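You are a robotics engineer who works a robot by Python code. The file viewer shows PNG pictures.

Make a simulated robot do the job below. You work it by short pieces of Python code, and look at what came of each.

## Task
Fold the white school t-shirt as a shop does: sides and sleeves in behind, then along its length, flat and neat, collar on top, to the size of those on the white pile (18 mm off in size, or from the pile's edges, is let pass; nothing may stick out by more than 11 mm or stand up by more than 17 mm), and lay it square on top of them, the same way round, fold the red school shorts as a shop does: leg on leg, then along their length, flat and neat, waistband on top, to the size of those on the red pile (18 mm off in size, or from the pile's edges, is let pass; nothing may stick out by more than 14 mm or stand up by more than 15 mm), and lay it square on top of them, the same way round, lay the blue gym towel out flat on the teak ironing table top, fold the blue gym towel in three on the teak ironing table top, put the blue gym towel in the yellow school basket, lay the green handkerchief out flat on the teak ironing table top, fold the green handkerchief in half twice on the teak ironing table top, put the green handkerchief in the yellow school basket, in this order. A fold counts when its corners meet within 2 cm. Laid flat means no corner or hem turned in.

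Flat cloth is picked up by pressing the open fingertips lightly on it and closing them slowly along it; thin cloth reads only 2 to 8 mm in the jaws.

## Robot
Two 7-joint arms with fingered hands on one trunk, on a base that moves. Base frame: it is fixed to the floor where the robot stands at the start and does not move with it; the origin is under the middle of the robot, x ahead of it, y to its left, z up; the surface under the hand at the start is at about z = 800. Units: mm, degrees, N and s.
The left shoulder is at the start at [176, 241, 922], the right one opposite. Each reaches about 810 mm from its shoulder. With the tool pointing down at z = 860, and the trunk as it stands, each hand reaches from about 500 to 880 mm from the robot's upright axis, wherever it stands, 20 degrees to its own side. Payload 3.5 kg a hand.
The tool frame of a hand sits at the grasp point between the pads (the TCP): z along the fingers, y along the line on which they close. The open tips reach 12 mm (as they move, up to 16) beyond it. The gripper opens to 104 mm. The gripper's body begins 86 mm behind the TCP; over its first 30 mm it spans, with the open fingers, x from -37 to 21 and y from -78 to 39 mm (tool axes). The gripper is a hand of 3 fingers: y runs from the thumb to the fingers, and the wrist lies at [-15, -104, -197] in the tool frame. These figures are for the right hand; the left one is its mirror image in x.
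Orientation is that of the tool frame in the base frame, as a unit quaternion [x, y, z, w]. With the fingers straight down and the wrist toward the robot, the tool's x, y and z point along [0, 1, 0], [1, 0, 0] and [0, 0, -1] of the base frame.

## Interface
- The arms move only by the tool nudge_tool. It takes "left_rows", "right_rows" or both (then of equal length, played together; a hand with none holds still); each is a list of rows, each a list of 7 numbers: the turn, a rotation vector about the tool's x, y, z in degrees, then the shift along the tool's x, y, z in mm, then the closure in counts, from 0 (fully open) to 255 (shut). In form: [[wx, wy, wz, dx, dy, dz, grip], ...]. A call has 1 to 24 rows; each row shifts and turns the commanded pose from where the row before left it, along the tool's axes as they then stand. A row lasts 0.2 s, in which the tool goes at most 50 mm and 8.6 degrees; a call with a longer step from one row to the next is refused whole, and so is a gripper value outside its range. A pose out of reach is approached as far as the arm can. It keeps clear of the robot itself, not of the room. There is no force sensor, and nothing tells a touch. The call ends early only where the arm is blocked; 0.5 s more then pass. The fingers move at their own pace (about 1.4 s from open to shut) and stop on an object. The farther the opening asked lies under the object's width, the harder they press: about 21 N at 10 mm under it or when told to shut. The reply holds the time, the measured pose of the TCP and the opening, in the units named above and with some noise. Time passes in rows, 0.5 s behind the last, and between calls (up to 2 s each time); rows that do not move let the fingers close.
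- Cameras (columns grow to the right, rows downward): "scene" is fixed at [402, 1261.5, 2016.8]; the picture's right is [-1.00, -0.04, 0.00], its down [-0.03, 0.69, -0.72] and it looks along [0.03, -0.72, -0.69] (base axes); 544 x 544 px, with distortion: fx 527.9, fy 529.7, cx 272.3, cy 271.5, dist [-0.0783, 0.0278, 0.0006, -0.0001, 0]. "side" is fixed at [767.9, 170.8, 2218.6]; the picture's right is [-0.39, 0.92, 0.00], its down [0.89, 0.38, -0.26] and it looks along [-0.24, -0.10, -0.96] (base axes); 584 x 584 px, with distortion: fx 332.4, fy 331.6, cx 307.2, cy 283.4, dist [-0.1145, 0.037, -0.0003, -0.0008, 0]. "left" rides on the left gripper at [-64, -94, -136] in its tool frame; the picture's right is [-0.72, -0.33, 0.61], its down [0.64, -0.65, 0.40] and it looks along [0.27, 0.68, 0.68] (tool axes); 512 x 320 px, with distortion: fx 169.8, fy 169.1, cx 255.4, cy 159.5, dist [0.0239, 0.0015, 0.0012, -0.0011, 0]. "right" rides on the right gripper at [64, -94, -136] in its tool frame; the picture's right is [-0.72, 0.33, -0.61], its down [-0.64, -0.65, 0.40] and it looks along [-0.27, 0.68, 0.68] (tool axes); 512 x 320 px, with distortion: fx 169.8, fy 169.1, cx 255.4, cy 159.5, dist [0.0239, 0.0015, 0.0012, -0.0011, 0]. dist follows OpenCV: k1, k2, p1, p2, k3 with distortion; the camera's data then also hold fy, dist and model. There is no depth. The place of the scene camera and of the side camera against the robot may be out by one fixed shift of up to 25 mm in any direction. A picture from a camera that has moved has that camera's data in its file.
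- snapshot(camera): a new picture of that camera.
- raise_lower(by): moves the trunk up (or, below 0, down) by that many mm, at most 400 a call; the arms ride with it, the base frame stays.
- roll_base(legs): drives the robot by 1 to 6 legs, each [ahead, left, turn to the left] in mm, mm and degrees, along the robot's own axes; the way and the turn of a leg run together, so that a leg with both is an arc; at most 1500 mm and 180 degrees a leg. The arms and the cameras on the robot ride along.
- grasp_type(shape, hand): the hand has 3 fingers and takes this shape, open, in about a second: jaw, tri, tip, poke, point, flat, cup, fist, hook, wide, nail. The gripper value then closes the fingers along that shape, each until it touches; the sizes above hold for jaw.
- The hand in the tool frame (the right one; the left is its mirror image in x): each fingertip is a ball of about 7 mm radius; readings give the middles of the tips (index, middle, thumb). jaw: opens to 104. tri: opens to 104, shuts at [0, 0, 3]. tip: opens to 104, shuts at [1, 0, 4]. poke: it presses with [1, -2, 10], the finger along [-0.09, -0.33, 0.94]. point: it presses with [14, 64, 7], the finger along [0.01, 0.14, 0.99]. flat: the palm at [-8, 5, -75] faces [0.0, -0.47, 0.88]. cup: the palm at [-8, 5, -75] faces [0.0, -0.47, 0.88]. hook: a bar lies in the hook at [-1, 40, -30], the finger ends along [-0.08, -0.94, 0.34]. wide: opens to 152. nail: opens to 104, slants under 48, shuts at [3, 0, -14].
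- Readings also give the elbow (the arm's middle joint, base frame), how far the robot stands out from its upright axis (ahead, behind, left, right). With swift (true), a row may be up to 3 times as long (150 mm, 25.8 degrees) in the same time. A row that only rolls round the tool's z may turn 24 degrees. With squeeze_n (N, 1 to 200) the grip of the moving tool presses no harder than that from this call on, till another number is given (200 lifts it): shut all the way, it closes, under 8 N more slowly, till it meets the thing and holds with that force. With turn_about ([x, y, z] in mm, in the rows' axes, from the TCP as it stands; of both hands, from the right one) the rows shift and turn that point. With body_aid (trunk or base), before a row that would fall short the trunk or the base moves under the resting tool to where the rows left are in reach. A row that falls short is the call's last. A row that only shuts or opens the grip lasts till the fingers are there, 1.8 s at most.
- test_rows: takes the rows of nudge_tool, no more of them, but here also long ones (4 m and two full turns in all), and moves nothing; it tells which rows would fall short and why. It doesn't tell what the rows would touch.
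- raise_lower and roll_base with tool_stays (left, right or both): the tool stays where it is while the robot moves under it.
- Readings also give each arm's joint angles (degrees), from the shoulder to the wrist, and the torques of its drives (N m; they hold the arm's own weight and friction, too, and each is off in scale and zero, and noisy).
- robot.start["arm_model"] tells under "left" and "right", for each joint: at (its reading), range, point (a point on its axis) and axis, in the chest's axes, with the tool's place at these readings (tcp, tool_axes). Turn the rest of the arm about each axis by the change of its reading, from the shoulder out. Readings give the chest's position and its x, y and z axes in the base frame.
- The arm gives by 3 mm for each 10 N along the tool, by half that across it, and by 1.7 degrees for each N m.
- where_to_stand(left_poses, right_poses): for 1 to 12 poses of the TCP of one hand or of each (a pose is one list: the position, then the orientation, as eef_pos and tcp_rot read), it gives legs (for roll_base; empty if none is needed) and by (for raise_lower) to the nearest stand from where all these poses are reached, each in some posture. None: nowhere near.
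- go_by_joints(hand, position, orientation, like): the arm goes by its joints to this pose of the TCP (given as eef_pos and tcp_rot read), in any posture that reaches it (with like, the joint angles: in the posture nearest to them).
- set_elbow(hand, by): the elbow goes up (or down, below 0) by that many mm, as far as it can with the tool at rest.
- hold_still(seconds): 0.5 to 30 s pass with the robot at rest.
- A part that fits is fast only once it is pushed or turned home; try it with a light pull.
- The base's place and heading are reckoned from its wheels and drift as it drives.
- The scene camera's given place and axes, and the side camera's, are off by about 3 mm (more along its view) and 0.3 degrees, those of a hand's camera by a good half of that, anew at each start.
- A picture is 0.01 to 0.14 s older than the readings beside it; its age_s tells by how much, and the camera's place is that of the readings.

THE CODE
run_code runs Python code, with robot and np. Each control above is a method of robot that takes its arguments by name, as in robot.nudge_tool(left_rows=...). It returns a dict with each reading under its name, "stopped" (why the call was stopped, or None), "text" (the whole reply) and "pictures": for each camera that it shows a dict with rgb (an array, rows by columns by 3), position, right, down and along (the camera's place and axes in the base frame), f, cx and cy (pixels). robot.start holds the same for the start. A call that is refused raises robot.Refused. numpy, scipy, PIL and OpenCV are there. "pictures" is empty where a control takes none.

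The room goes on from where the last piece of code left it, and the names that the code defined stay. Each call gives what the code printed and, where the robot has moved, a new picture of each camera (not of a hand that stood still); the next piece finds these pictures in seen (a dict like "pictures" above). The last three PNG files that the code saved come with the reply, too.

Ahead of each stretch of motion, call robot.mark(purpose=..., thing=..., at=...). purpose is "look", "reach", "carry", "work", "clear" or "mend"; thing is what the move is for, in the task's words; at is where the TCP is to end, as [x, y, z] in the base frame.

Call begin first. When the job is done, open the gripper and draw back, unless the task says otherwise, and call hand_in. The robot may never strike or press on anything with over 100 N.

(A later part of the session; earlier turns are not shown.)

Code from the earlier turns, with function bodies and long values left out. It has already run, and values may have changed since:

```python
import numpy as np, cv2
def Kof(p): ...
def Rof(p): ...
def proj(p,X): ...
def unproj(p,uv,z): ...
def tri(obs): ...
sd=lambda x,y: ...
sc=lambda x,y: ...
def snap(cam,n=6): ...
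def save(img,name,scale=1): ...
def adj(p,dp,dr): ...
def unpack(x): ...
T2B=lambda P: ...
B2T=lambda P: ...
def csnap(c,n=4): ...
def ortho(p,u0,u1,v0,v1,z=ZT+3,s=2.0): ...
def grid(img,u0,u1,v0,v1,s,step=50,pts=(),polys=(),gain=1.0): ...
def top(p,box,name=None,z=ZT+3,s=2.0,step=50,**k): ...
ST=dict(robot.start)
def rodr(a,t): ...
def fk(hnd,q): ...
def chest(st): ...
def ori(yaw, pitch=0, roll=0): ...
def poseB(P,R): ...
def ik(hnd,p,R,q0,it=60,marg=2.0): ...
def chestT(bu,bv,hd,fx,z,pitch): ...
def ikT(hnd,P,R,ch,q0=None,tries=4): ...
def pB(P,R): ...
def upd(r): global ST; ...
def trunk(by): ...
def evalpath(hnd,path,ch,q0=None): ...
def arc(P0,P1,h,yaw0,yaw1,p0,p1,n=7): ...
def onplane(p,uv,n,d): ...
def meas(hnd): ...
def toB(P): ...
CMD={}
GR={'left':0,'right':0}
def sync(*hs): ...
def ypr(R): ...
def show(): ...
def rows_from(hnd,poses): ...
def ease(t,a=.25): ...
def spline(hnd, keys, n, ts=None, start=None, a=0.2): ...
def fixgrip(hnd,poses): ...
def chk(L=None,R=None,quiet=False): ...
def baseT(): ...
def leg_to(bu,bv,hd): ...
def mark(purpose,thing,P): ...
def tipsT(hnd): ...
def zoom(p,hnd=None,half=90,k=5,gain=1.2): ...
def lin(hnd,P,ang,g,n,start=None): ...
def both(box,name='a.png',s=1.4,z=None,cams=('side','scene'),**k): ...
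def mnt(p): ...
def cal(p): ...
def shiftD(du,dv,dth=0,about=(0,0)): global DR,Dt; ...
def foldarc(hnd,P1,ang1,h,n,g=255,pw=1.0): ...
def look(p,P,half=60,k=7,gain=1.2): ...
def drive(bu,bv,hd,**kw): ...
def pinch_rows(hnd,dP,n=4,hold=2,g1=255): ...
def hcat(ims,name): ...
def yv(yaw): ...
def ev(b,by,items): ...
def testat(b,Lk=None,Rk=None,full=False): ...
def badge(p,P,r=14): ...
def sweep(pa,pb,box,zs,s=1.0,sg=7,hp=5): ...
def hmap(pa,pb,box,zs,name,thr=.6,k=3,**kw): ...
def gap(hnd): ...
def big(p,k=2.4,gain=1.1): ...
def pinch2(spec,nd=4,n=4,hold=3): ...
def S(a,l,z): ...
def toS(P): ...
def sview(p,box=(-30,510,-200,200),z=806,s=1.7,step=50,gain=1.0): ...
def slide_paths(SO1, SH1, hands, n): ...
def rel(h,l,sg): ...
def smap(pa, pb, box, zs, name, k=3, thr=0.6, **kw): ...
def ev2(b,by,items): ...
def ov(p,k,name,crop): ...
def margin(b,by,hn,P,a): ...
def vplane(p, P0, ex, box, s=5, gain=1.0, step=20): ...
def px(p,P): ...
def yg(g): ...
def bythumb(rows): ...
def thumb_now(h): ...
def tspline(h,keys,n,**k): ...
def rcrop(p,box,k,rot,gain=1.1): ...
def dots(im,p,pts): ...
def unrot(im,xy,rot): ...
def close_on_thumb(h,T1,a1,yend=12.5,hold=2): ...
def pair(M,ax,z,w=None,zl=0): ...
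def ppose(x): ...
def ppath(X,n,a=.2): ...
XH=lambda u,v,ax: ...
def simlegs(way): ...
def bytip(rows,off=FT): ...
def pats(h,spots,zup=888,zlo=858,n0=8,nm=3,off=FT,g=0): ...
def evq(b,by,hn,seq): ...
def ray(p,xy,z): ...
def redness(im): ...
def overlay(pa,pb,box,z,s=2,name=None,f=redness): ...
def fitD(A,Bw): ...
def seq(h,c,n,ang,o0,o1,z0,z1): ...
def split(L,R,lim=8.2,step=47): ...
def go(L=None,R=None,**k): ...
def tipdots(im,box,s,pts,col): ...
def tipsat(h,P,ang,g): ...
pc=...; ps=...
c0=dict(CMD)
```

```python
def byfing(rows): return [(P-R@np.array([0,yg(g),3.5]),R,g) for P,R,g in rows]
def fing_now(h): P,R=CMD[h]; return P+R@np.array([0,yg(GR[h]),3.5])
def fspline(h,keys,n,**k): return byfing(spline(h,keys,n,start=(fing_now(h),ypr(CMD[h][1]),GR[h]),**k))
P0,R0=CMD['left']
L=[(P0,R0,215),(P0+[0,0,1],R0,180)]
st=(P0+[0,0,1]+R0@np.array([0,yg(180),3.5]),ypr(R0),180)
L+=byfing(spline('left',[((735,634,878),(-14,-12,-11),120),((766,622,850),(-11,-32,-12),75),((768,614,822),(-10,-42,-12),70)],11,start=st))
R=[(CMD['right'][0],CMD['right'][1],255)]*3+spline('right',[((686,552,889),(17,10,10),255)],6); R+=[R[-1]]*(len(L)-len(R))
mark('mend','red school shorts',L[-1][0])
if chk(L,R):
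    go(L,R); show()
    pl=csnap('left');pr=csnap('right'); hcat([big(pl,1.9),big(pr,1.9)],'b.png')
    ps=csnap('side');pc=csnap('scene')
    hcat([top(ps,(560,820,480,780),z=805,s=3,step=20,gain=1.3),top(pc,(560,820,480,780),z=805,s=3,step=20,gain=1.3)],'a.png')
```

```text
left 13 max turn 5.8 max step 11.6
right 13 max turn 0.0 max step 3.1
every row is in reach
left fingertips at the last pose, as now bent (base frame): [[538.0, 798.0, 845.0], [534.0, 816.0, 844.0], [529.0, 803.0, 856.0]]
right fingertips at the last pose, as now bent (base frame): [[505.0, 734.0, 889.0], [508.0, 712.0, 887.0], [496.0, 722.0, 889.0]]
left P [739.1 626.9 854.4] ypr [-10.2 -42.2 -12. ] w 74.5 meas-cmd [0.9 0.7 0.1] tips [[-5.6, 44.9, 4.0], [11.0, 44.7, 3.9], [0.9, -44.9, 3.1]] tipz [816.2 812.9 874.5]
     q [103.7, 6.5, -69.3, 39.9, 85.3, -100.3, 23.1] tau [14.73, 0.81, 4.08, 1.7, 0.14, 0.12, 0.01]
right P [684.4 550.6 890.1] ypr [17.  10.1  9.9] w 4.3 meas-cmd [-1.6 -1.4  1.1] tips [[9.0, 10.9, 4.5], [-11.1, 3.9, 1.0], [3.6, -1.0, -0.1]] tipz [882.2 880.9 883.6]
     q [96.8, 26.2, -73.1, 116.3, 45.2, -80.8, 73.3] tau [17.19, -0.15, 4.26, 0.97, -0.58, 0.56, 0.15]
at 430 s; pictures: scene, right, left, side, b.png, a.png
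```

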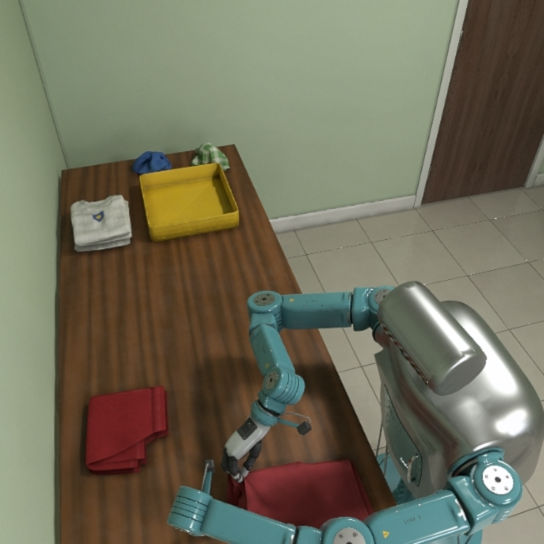

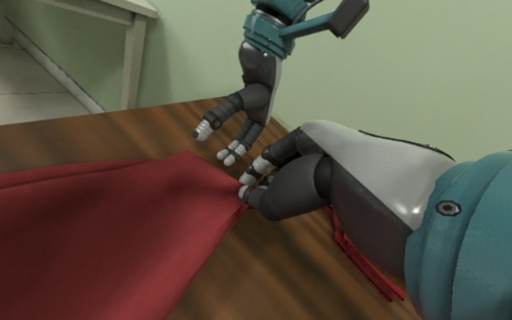

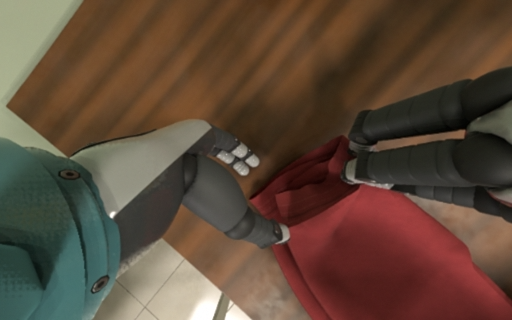

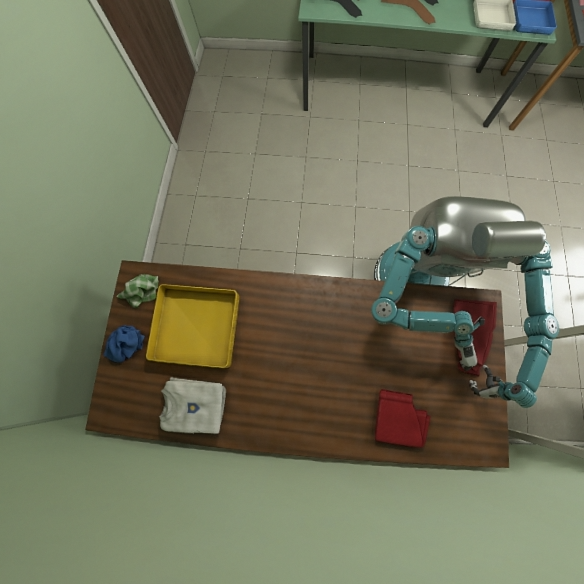

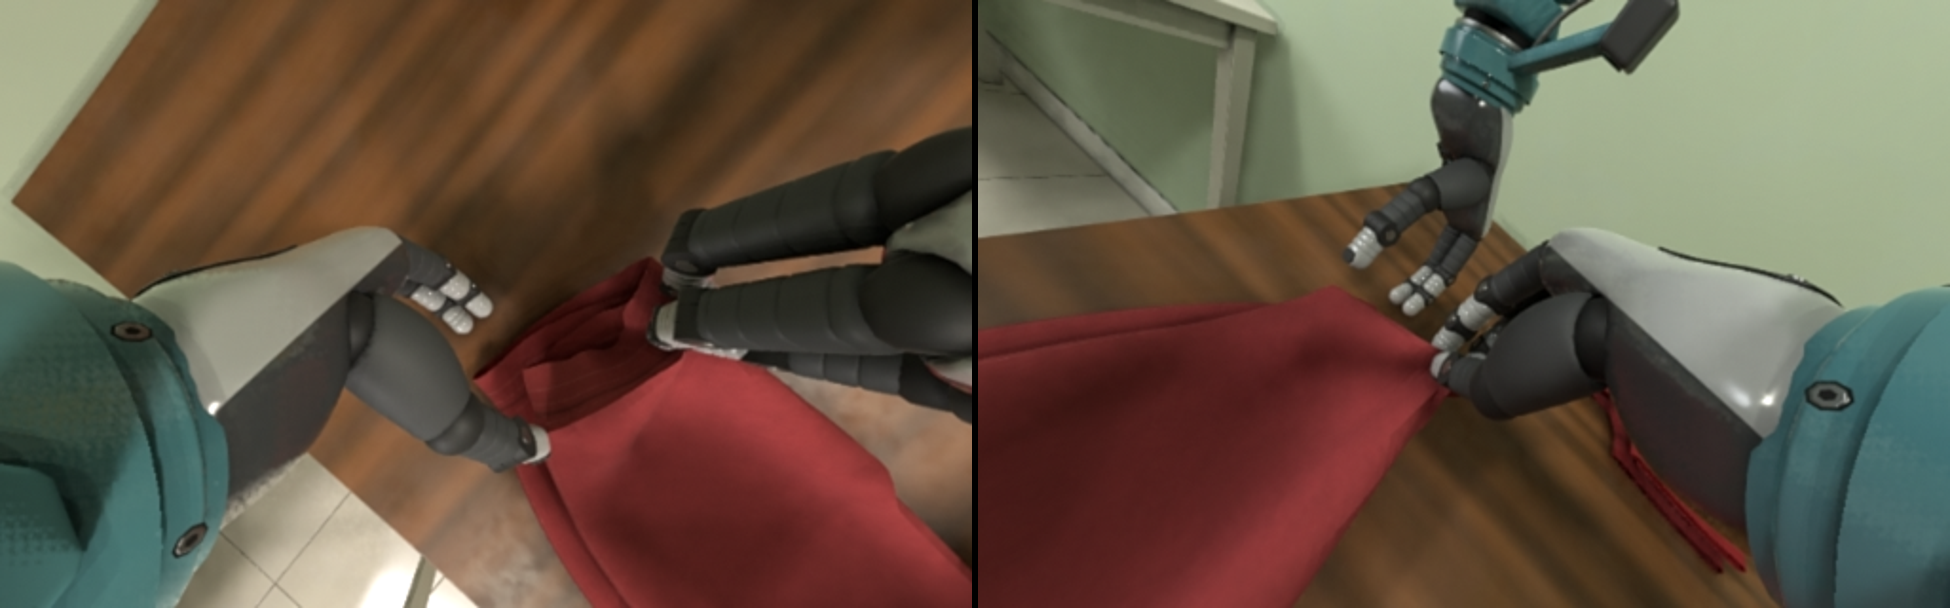

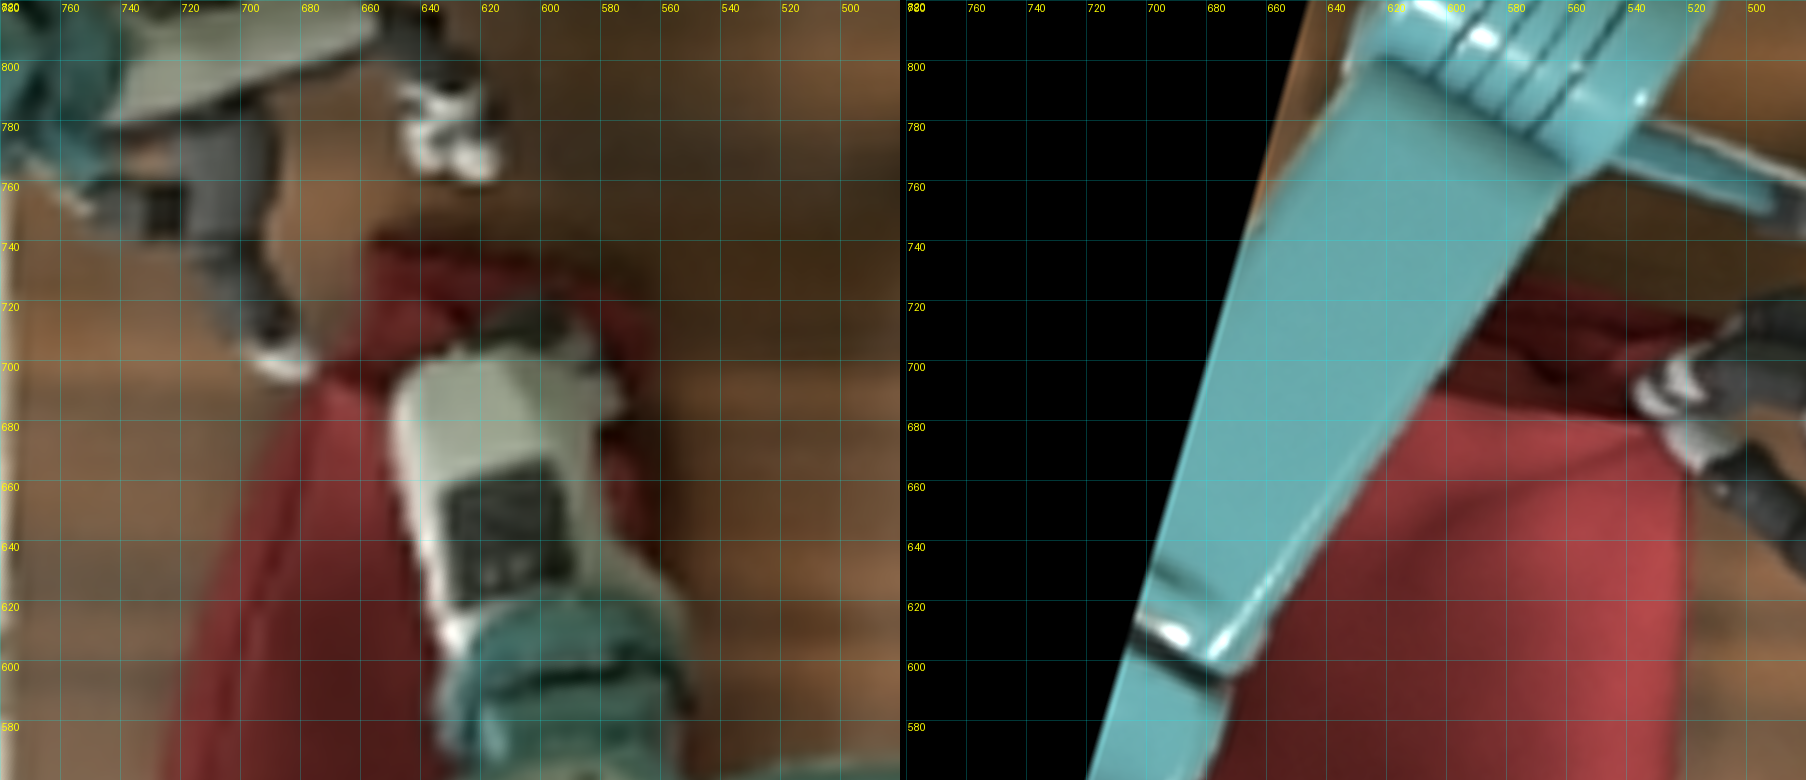

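```python
im=look(pl,(720,600,830),80,10,1.9); 
pts=[((738,657,803),'cyan'),((715,540,862),'cyan'),((726.5,598,832),'yellow')]+[(t,'lime') for t in tipsT('left')]
dots(im,pl,pts); im.save('a.png'); print(im.info['map'], B2T(pl['position']))
hcat([top(pl,(660,790,510,690),z=z,s=3.5,step=20,gain=1.9) for z in(803,830,860)],'b.png')
```

```text
(207, 99, 10) [ 751.82553543  594.74927817 1030.14316   ]
at 430 s; pictures: a.png, b.png
```

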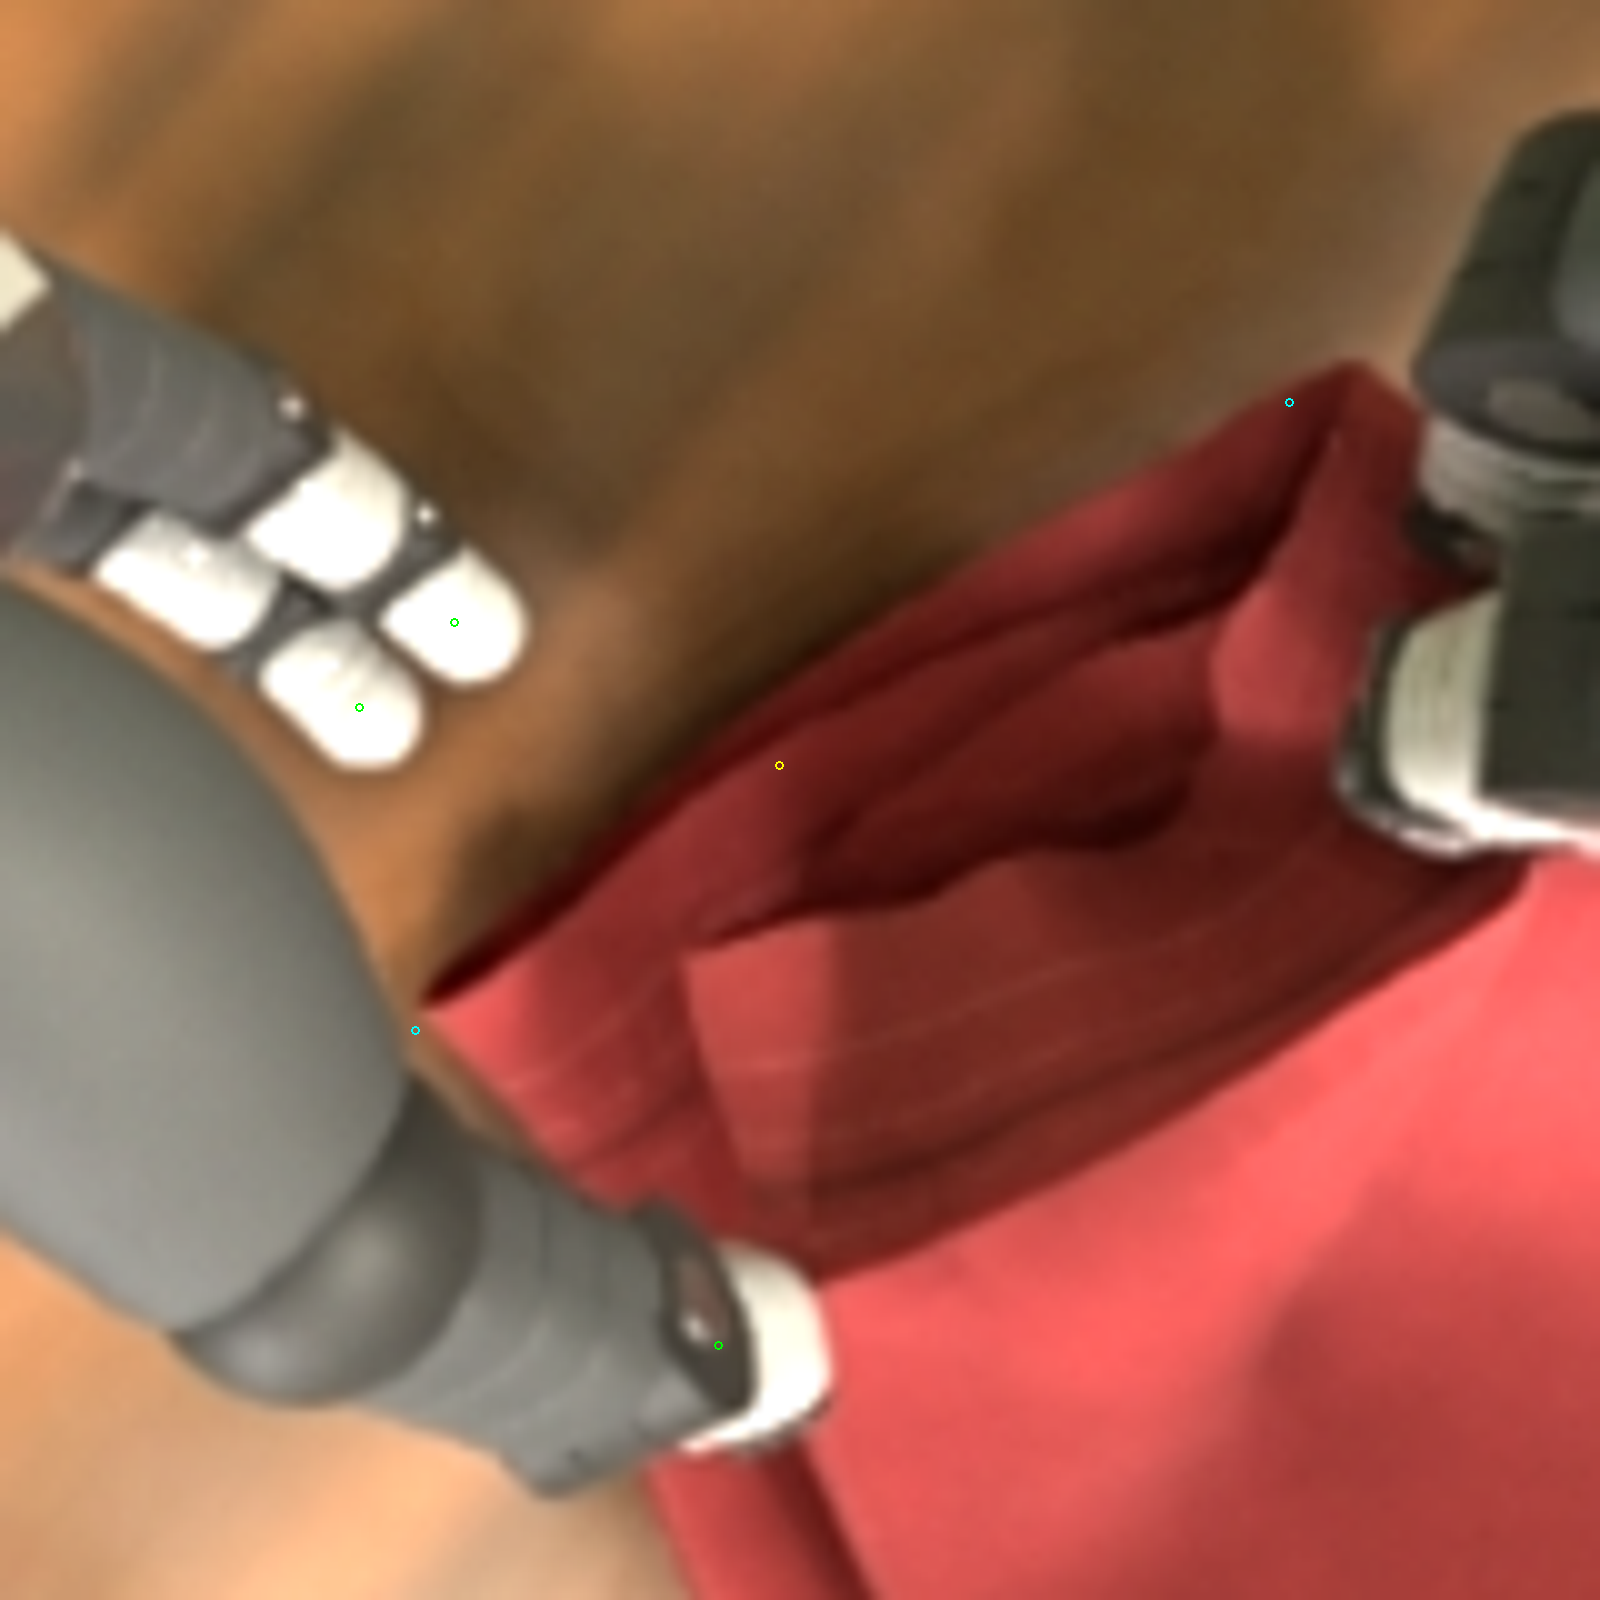

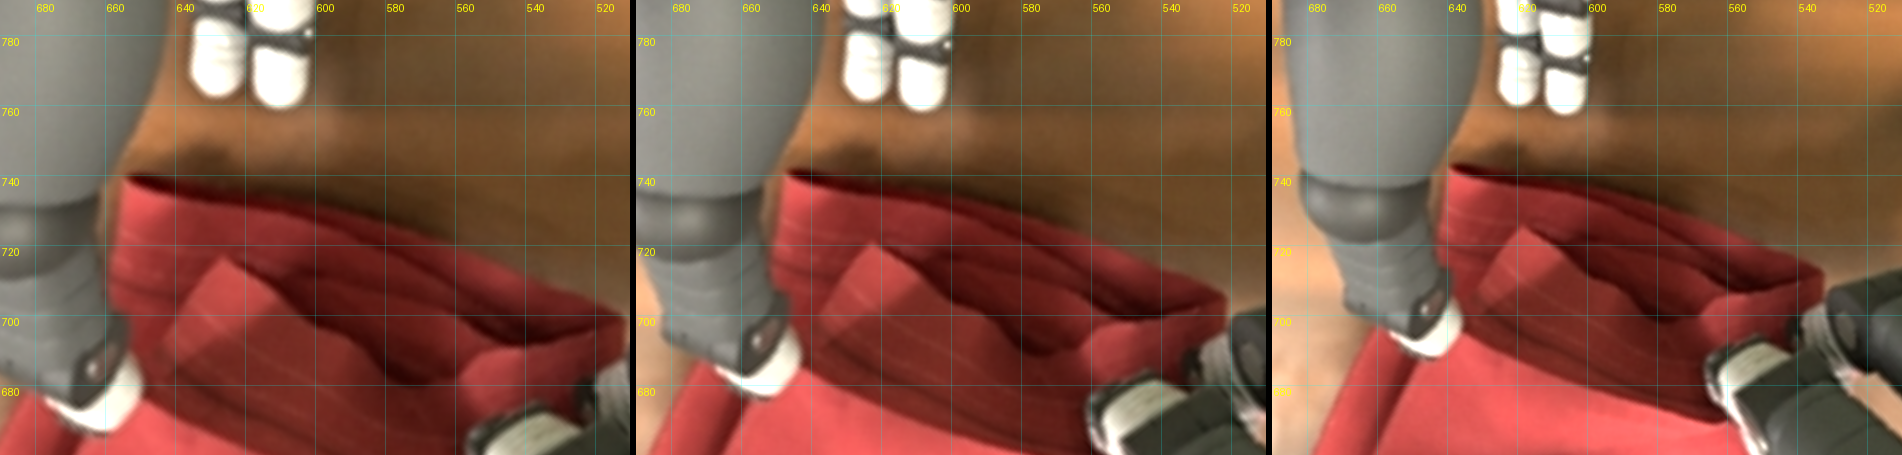

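```python
T=tipsT('left')
im1=look(pl,T[0]+[15,0,10],30,15,1.3); im2=look(pr,T[0]+[15,0,10],30,15,1.5)
dots(im1,pl,[(t,'lime') for t in T]); dots(im2,pr,[(t,'lime') for t in T]); print(im1.info['map'],im2.info['map'],T)
hcat([im1,im2],'a.png')
```

```text
(211, 122, 15) (205, 124, 15) [[766.94759588 609.29568315 823.16701639]
 [769.75070259 625.33114008 819.90868648]
 [705.46051631 639.74542944 881.47012092]]
at 430 s; pictures: a.png
```

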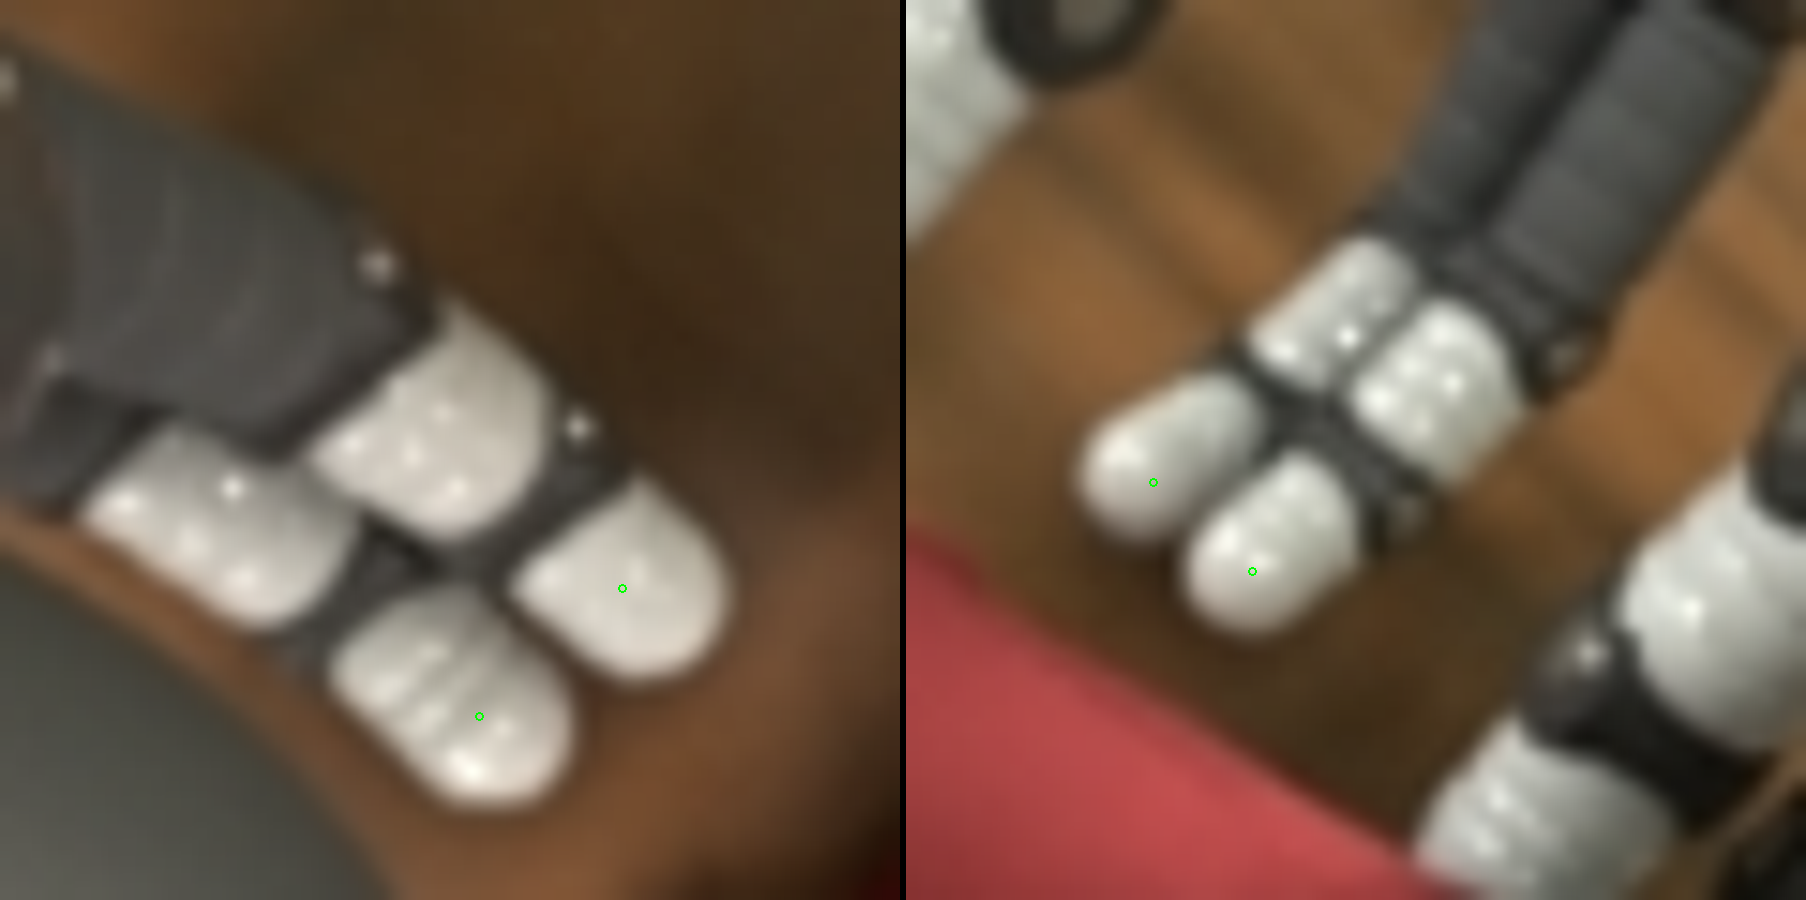

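```python
def unl(im,x,y): x0,y0,k=im.info['map']; return (x0+x/k-.5,y0+y/k-.5)
P,Rm=meas('left')
for a,b in[((578,427),(1405-906,515)),((378,265),(1560-906,352))]:
    X,res=tri([(pl,unl(im1,*a)),(pr,unl(im2,*b))]); X=B2T(X); print(np.round(X,1),res,np.round(Rm.T@(X-P),1),np.round(X-T[0],1))
```

```text
Traceback (most recent call last):
  File "code205", line 4, in <module>
    X,res=tri([(pl,unl(im1,*a)),(pr,unl(im2,*b))]); X=B2T(X); print(np.round(X,1),res,np.round(Rm.T@(X-P),1),np.round(X-T[0],1))
          ~~~^^^^^^^^^^^^^^^^^^^^^^^^^^^^^^^^^^^^^
  File "code2", line 32, in tri
    d=ray(p,uv)[0]; M=np.eye(3)-np.outer(d,d); A+=M; b+=M@p['position']
      ~~~^^^^^^
TypeError: ray() missing 1 required positional argument: 'z'
at 430 s; pictures: none, as the robot has not moved
```

```python
def triT(obs):
    A=np.zeros((3,3));b=np.zeros(3);Ls=[]
    for p,xy in obs:
        o=B2T(p['position']); o=np.array(o,float).ravel(); q=np.array(ray(p,xy,o[2]-200),float).ravel()
        if len(q)==2: q=np.r_[q,o[2]-200]
        d=(q-o)/np.linalg.norm(q-o); M=np.eye(3)-np.outer(d,d); A+=M;b+=M@o;Ls.append((M,o))
    X=np.linalg.solve(A,b); return X,[round(float(np.linalg.norm(M@(X-o))),1) for M,o in Ls]
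for a,b in[((622,588),(1252-906,571)),((578,427),(1405-906,515)),((378,265),(1560-906,352))]:
    X,res=triT([(pl,unl(im1,*a)),(pr,unl(im2,*b))]); print(np.round(X,1),res,np.round(Rm.T@(X-P),1),np.round(X-T[0],1))
```

```text
[767.  609.3 823.1] [0.0, 0.0] [-5.5 44.9  4. ] [ 0.  0. -0.]
[776.3 601.  836.5] [0.2, 0.2] [-14.7  45.  -11.8] [ 9.4 -8.3 13.3]
[791.6 600.7 856.4] [0.6, 0.6] [-16.5  42.8 -36.8] [24.7 -8.6 33.2]
at 430 s; pictures: none, as the robot has not moved
```

```python
for z in(840,850,860,870): print(z,ray(pr,(186.6,151),z),ray(pr,(213,168),z), ray(pl,(289,227),z))
print(B2T(pr['position']))
```

```text
840 [708.61455007 649.3590155 ] [719.38295119 609.22890112] [687.90386548 639.48626116]
850 [700.22530526 644.23648543] [710.3842586  606.37757259] [691.2656309  637.13345588]
860 [691.83606044 639.11395536] [701.385566   603.52624406] [694.62739632 634.78065061]
870 [683.44681562 633.99142529] [692.38687339 600.67491553] [697.98916173 632.42784533]
[ 560.3840438   558.84845795 1016.69112   ]
at 430 s; pictures: none, as the robot has not moved
```

```python
A=(-10,-45,-12)
L=fspline('left',[((750,598,823),A,62),((738,591,812),A,70),((716,590,811.5),A,85)],8)
R=spline('right',[((687,552,896),(17,10,10),255)],5); R+=[R[-1]]*(len(L)-len(R))
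mark('mend','red school shorts',L[-1][0])
if chk(L,R):
    go(L,R); show(); print(np.round(tipsT('left'),1))
    pl=csnap('left');pr=csnap('right'); hcat([big(pl,1.9),big(pr,1.9)],'b.png')
    im=look(pl,(715,595,830),80,8,1.9); dots(im,pl,[(t,'lime') for t in tipsT('left')]); im.save('a.png')
```

```text
left 8 max turn 1.5 max step 10.2
right 8 max turn 0.0 max step 1.8
every row is in reach
left fingertips at the last pose, as now bent (base frame): [[521.0, 759.0, 811.0], [520.0, 776.0, 807.0], [457.0, 772.0, 872.0]]
right fingertips at the last pose, as now bent (base frame): [[505.0, 733.0, 895.0], [509.0, 712.0, 894.0], [497.0, 722.0, 896.0]]
left P [689.  602.  843.5] ypr [-10.  -44.9 -12.1] w 52.1 meas-cmd [-1.   0.6  0.2] tips [[-6.3, 34.3, 4.5], [10.9, 34.4, 4.5], [-0.9, -30.3, 2.5]] tipz [811.  807.4 855.9]
     q [99.4, 11.6, -70.2, 59.1, 88.5, -100.6, 36.8] tau [14.13, 0.63, 5.44, 0.83, 0.29, -0.01, -0.03]
right P [685.3 552.2 897.2] ypr [17.  10.1  9.9] w 4.2 meas-cmd [-1.7  0.2  1.2] tips [[9.0, 10.9, 4.5], [-11.1, 3.9, 1.0], [3.6, -1.0, -0.1]] tipz [889.3 888.  890.7]
     q [97.4, 26.1, -72.5, 115.9, 46.1, -81.0, 72.8] tau [18.12, -0.44, 4.31, 0.72, -0.58, 0.51, 0.17]
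[[707.7 586.6 818. ]
 [710.7 603.1 814.4]
 [666.7 609.2 862.9]]
at 433 s; pictures: scene, right, left, side, b.png, a.png
```

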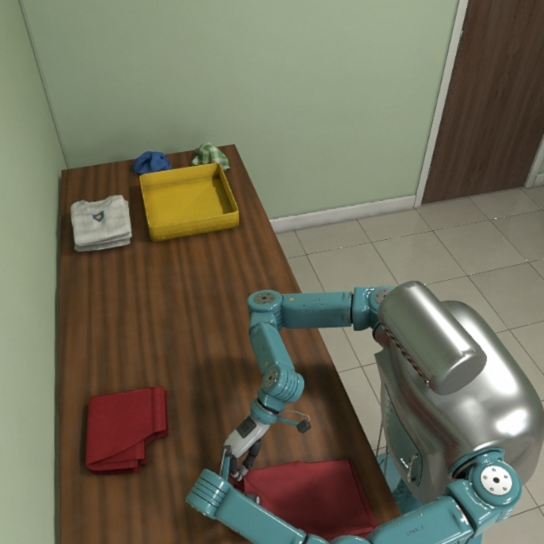

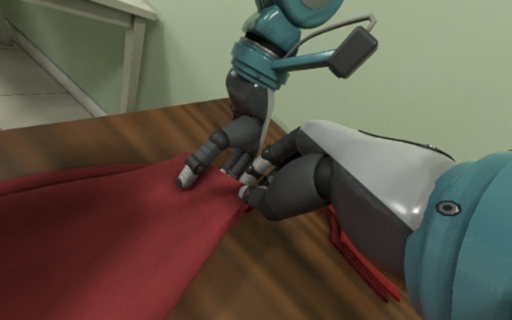

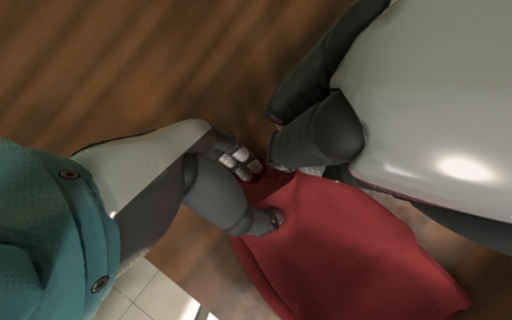

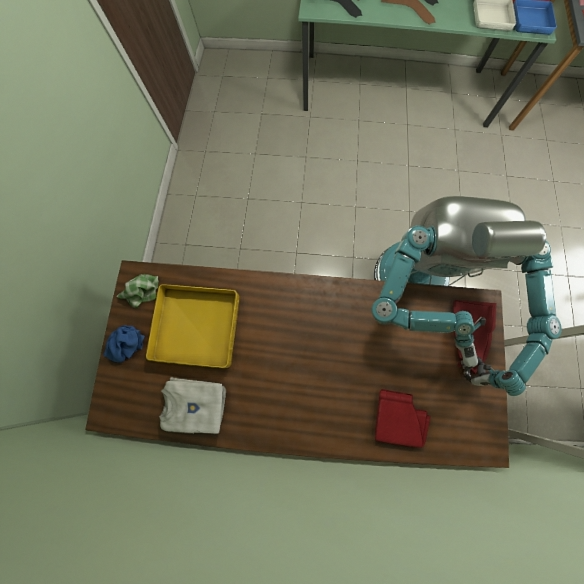

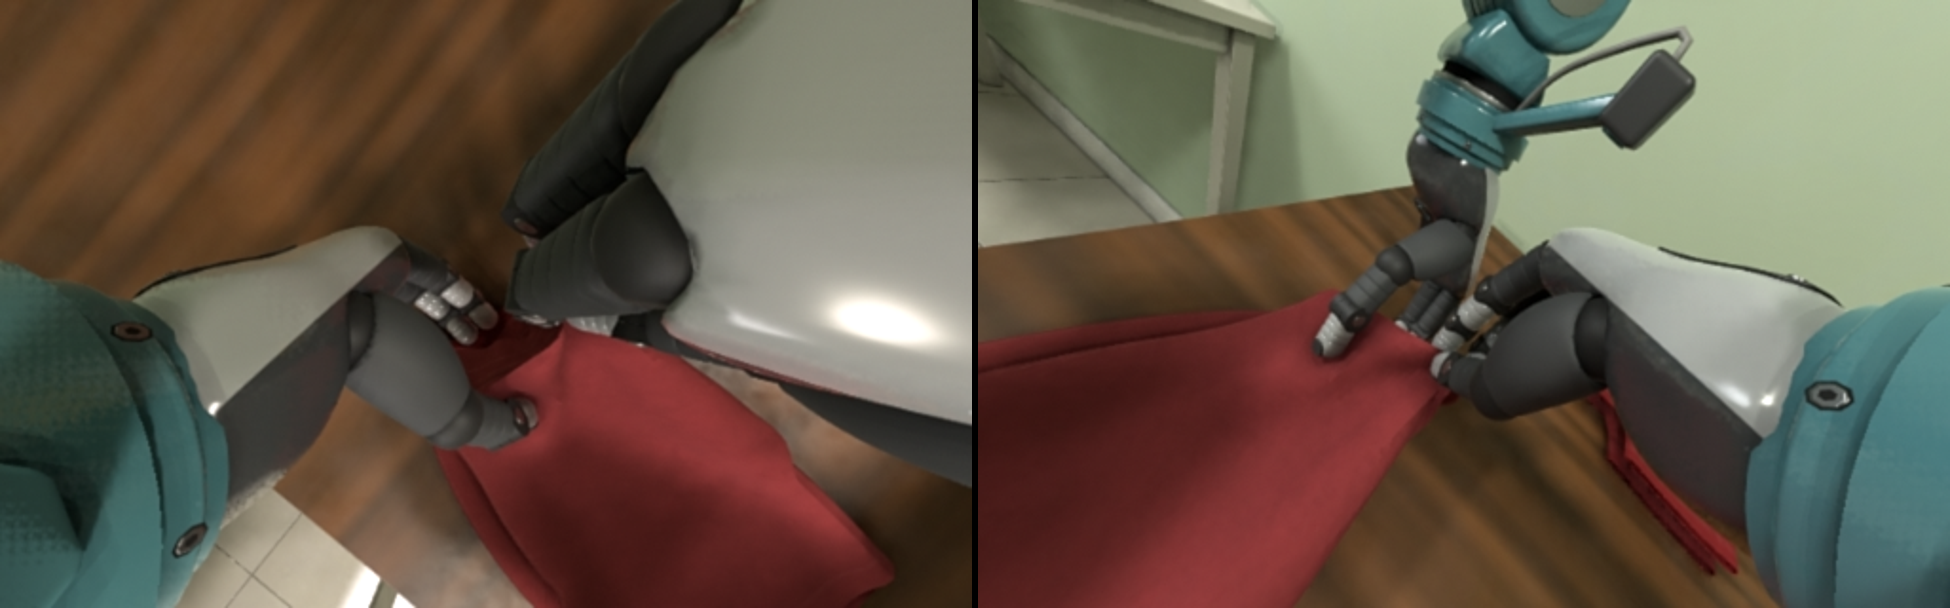

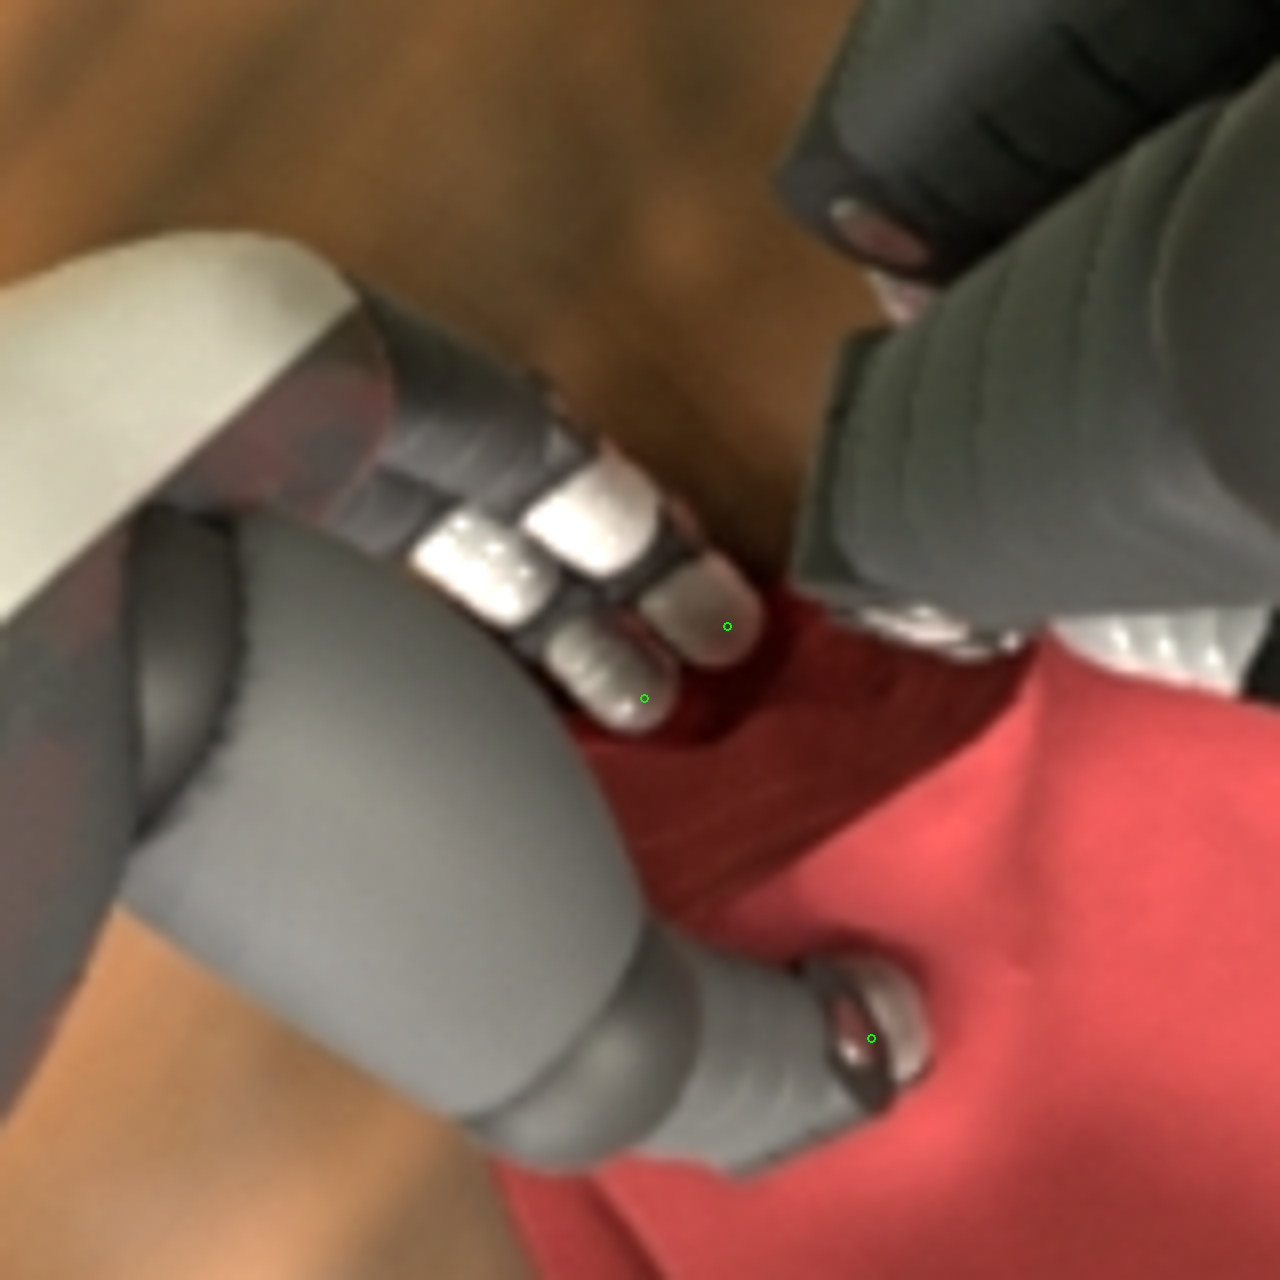

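```python
pl=csnap('left',8)
hcat([top(pl,(660,770,550,650),z=z,s=6,step=20,gain=2.6) for z in(803,820)],'a.png')
ps=csnap('side',8);pc=csnap('scene',8)
hcat([look(ps,(715,595,830),30,15,1.7),look(pc,(715,595,830),45,10,1.7)],'b.png')
```

```text
at 433 s; pictures: a.png, b.png
```

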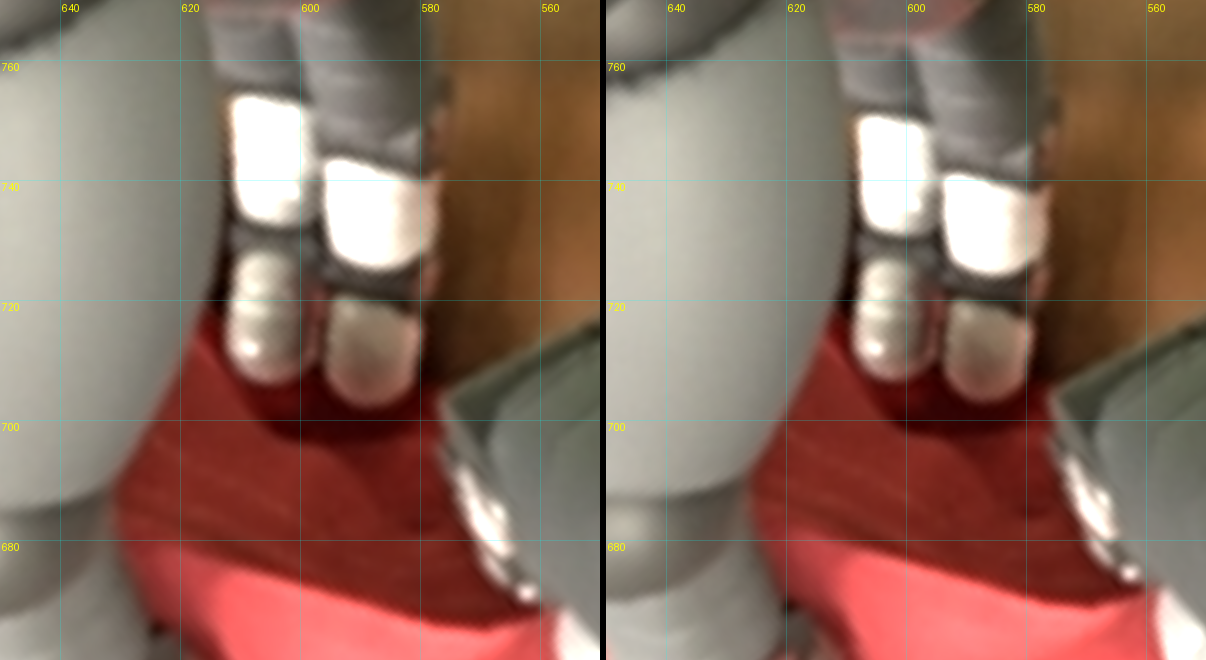

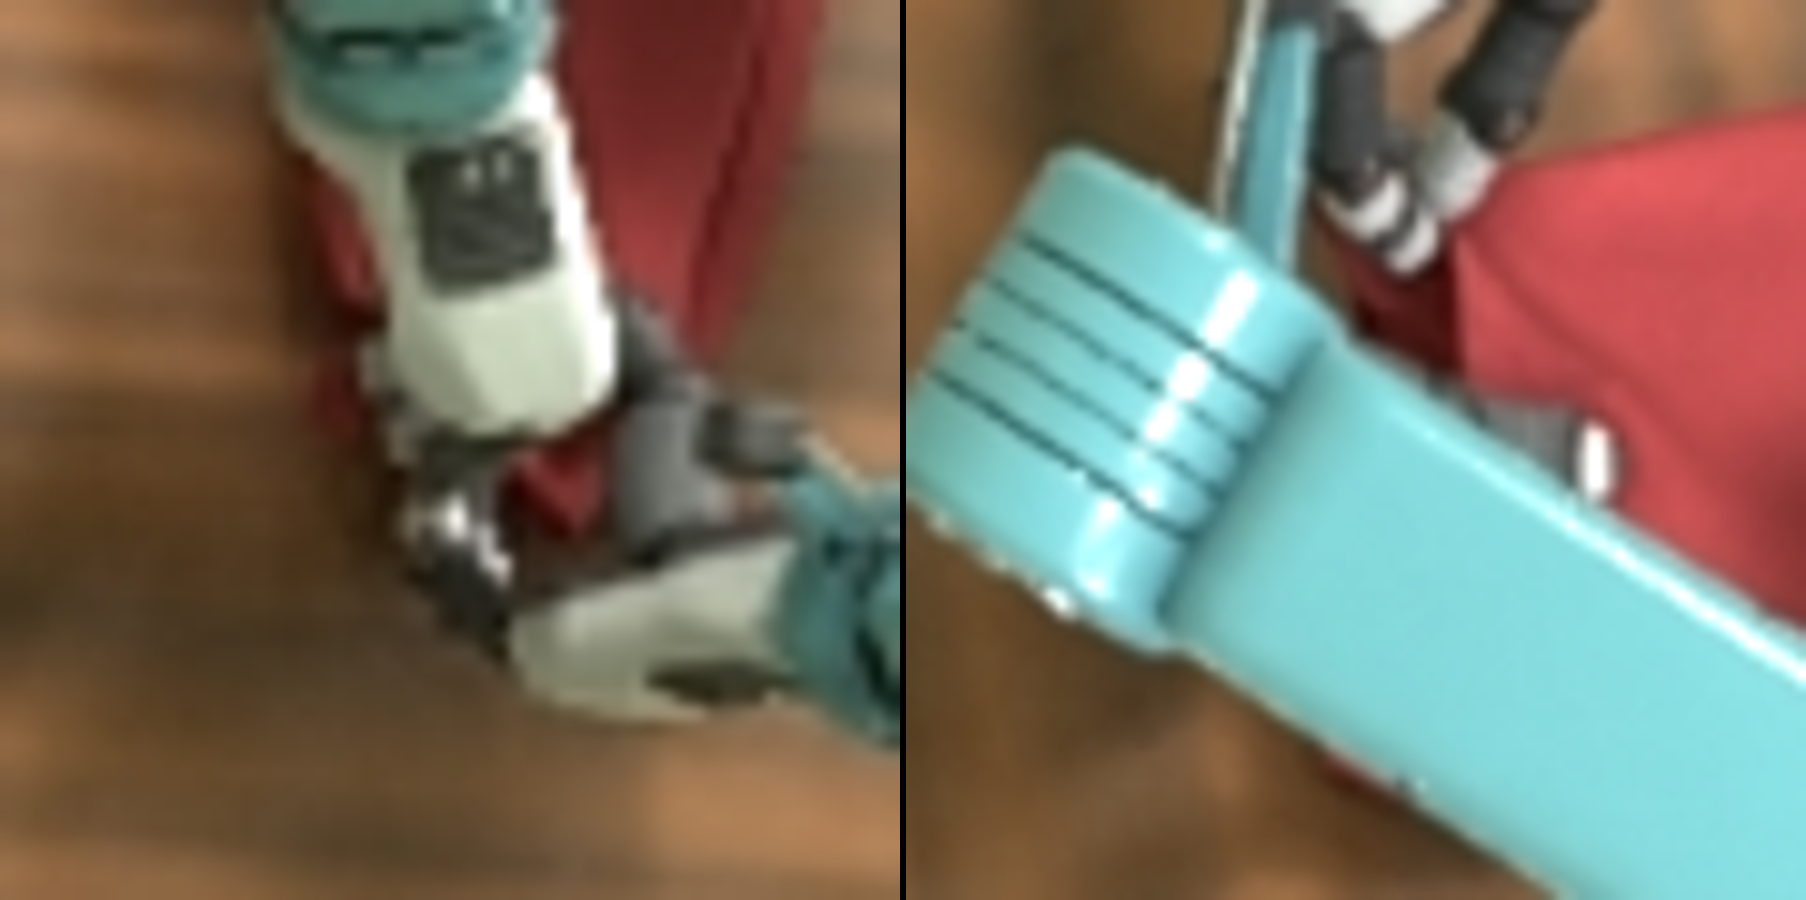

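```python
L=fspline('left',[((742,596,815),(-10,-45,-12),45),((768,606,838),(-12,-34,-12),45),((758,620,868),(-16,-10,-10),140),((748,622,872),(-18,3,-9),122)],14)
Rr=[(CMD['right'][0],CMD['right'][1],255)]*3+spline('right',[((691,550,832),(17,6,10),255)],8)
st=(Rr[-1][0]+Rr[-1][1]@np.array([0,-yg(255),3.]),(17,6,10),255)
Rr+=bythumb(spline('right',[((682,547,832),(17,0,10),190),((681,546,845),(18,0,9),135),((682,546,864),(18,3,9),122)],6,start=st,a=0,ts=[0,.35,.7,1]))
L+=[L[-1]]*(len(Rr)-len(L))
mark('mend','red school shorts',Rr[-1][0])
if chk(L,Rr):
    go(L,Rr); show()
    pl=csnap('left');pr=csnap('right'); hcat([big(pl,1.9),big(pr,1.9)],'b.png')
    ps=csnap('side');pc=csnap('scene')
    hcat([top(ps,(380,800,480,800),z=808,s=2.6,step=20,gain=1.2),top(pc,(380,800,480,800),z=808,s=2.6,step=20,gain=1.2)],'a.png')
```

```text
left 17 max turn 5.5 max step 15.8
right 17 max turn 4.0 max step 13.1
every row is in reach
left fingertips at the last pose, as now bent (base frame): [[540.0, 799.0, 872.0], [542.0, 816.0, 870.0], [475.0, 806.0, 870.0]]
right fingertips at the last pose, as now bent (base frame): [[530.0, 745.0, 867.0], [535.0, 724.0, 866.0], [523.0, 733.0, 869.0]]
left P [715.6 633.4 872.9] ypr [-17.9   2.7  -9.3] w 54.0 meas-cmd [ 0.9  0.4 -0.7] tips [[-6.3, 34.3, 4.5], [10.5, 33.6, 3.8], [-0.4, -35.2, 3.4]] tipz [864.1 862.  861. ]
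     q [94.3, 37.9, -68.3, 110.3, 58.5, -75.0, 55.0] tau [11.48, 0.36, 6.73, 0.47, -0.42, 0.47, 0.03]
right P [714.2 554.3 870.6] ypr [18.   2.6  9.2] w 51.2 meas-cmd [-1.  -1.7  1.8] tips [[6.1, 34.2, 3.5], [-10.2, 34.4, 4.6], [0.1, -35.1, 3.2]] tipz [862.7 859.  858.9]
     q [97.5, 22.5, -73.4, 102.9, 53.4, -77.2, 63.0] tau [19.0, -0.37, 4.27, 1.53, -0.37, 0.5, 0.14]
at 436 s; pictures: scene, right, left, side, b.png, a.png
```

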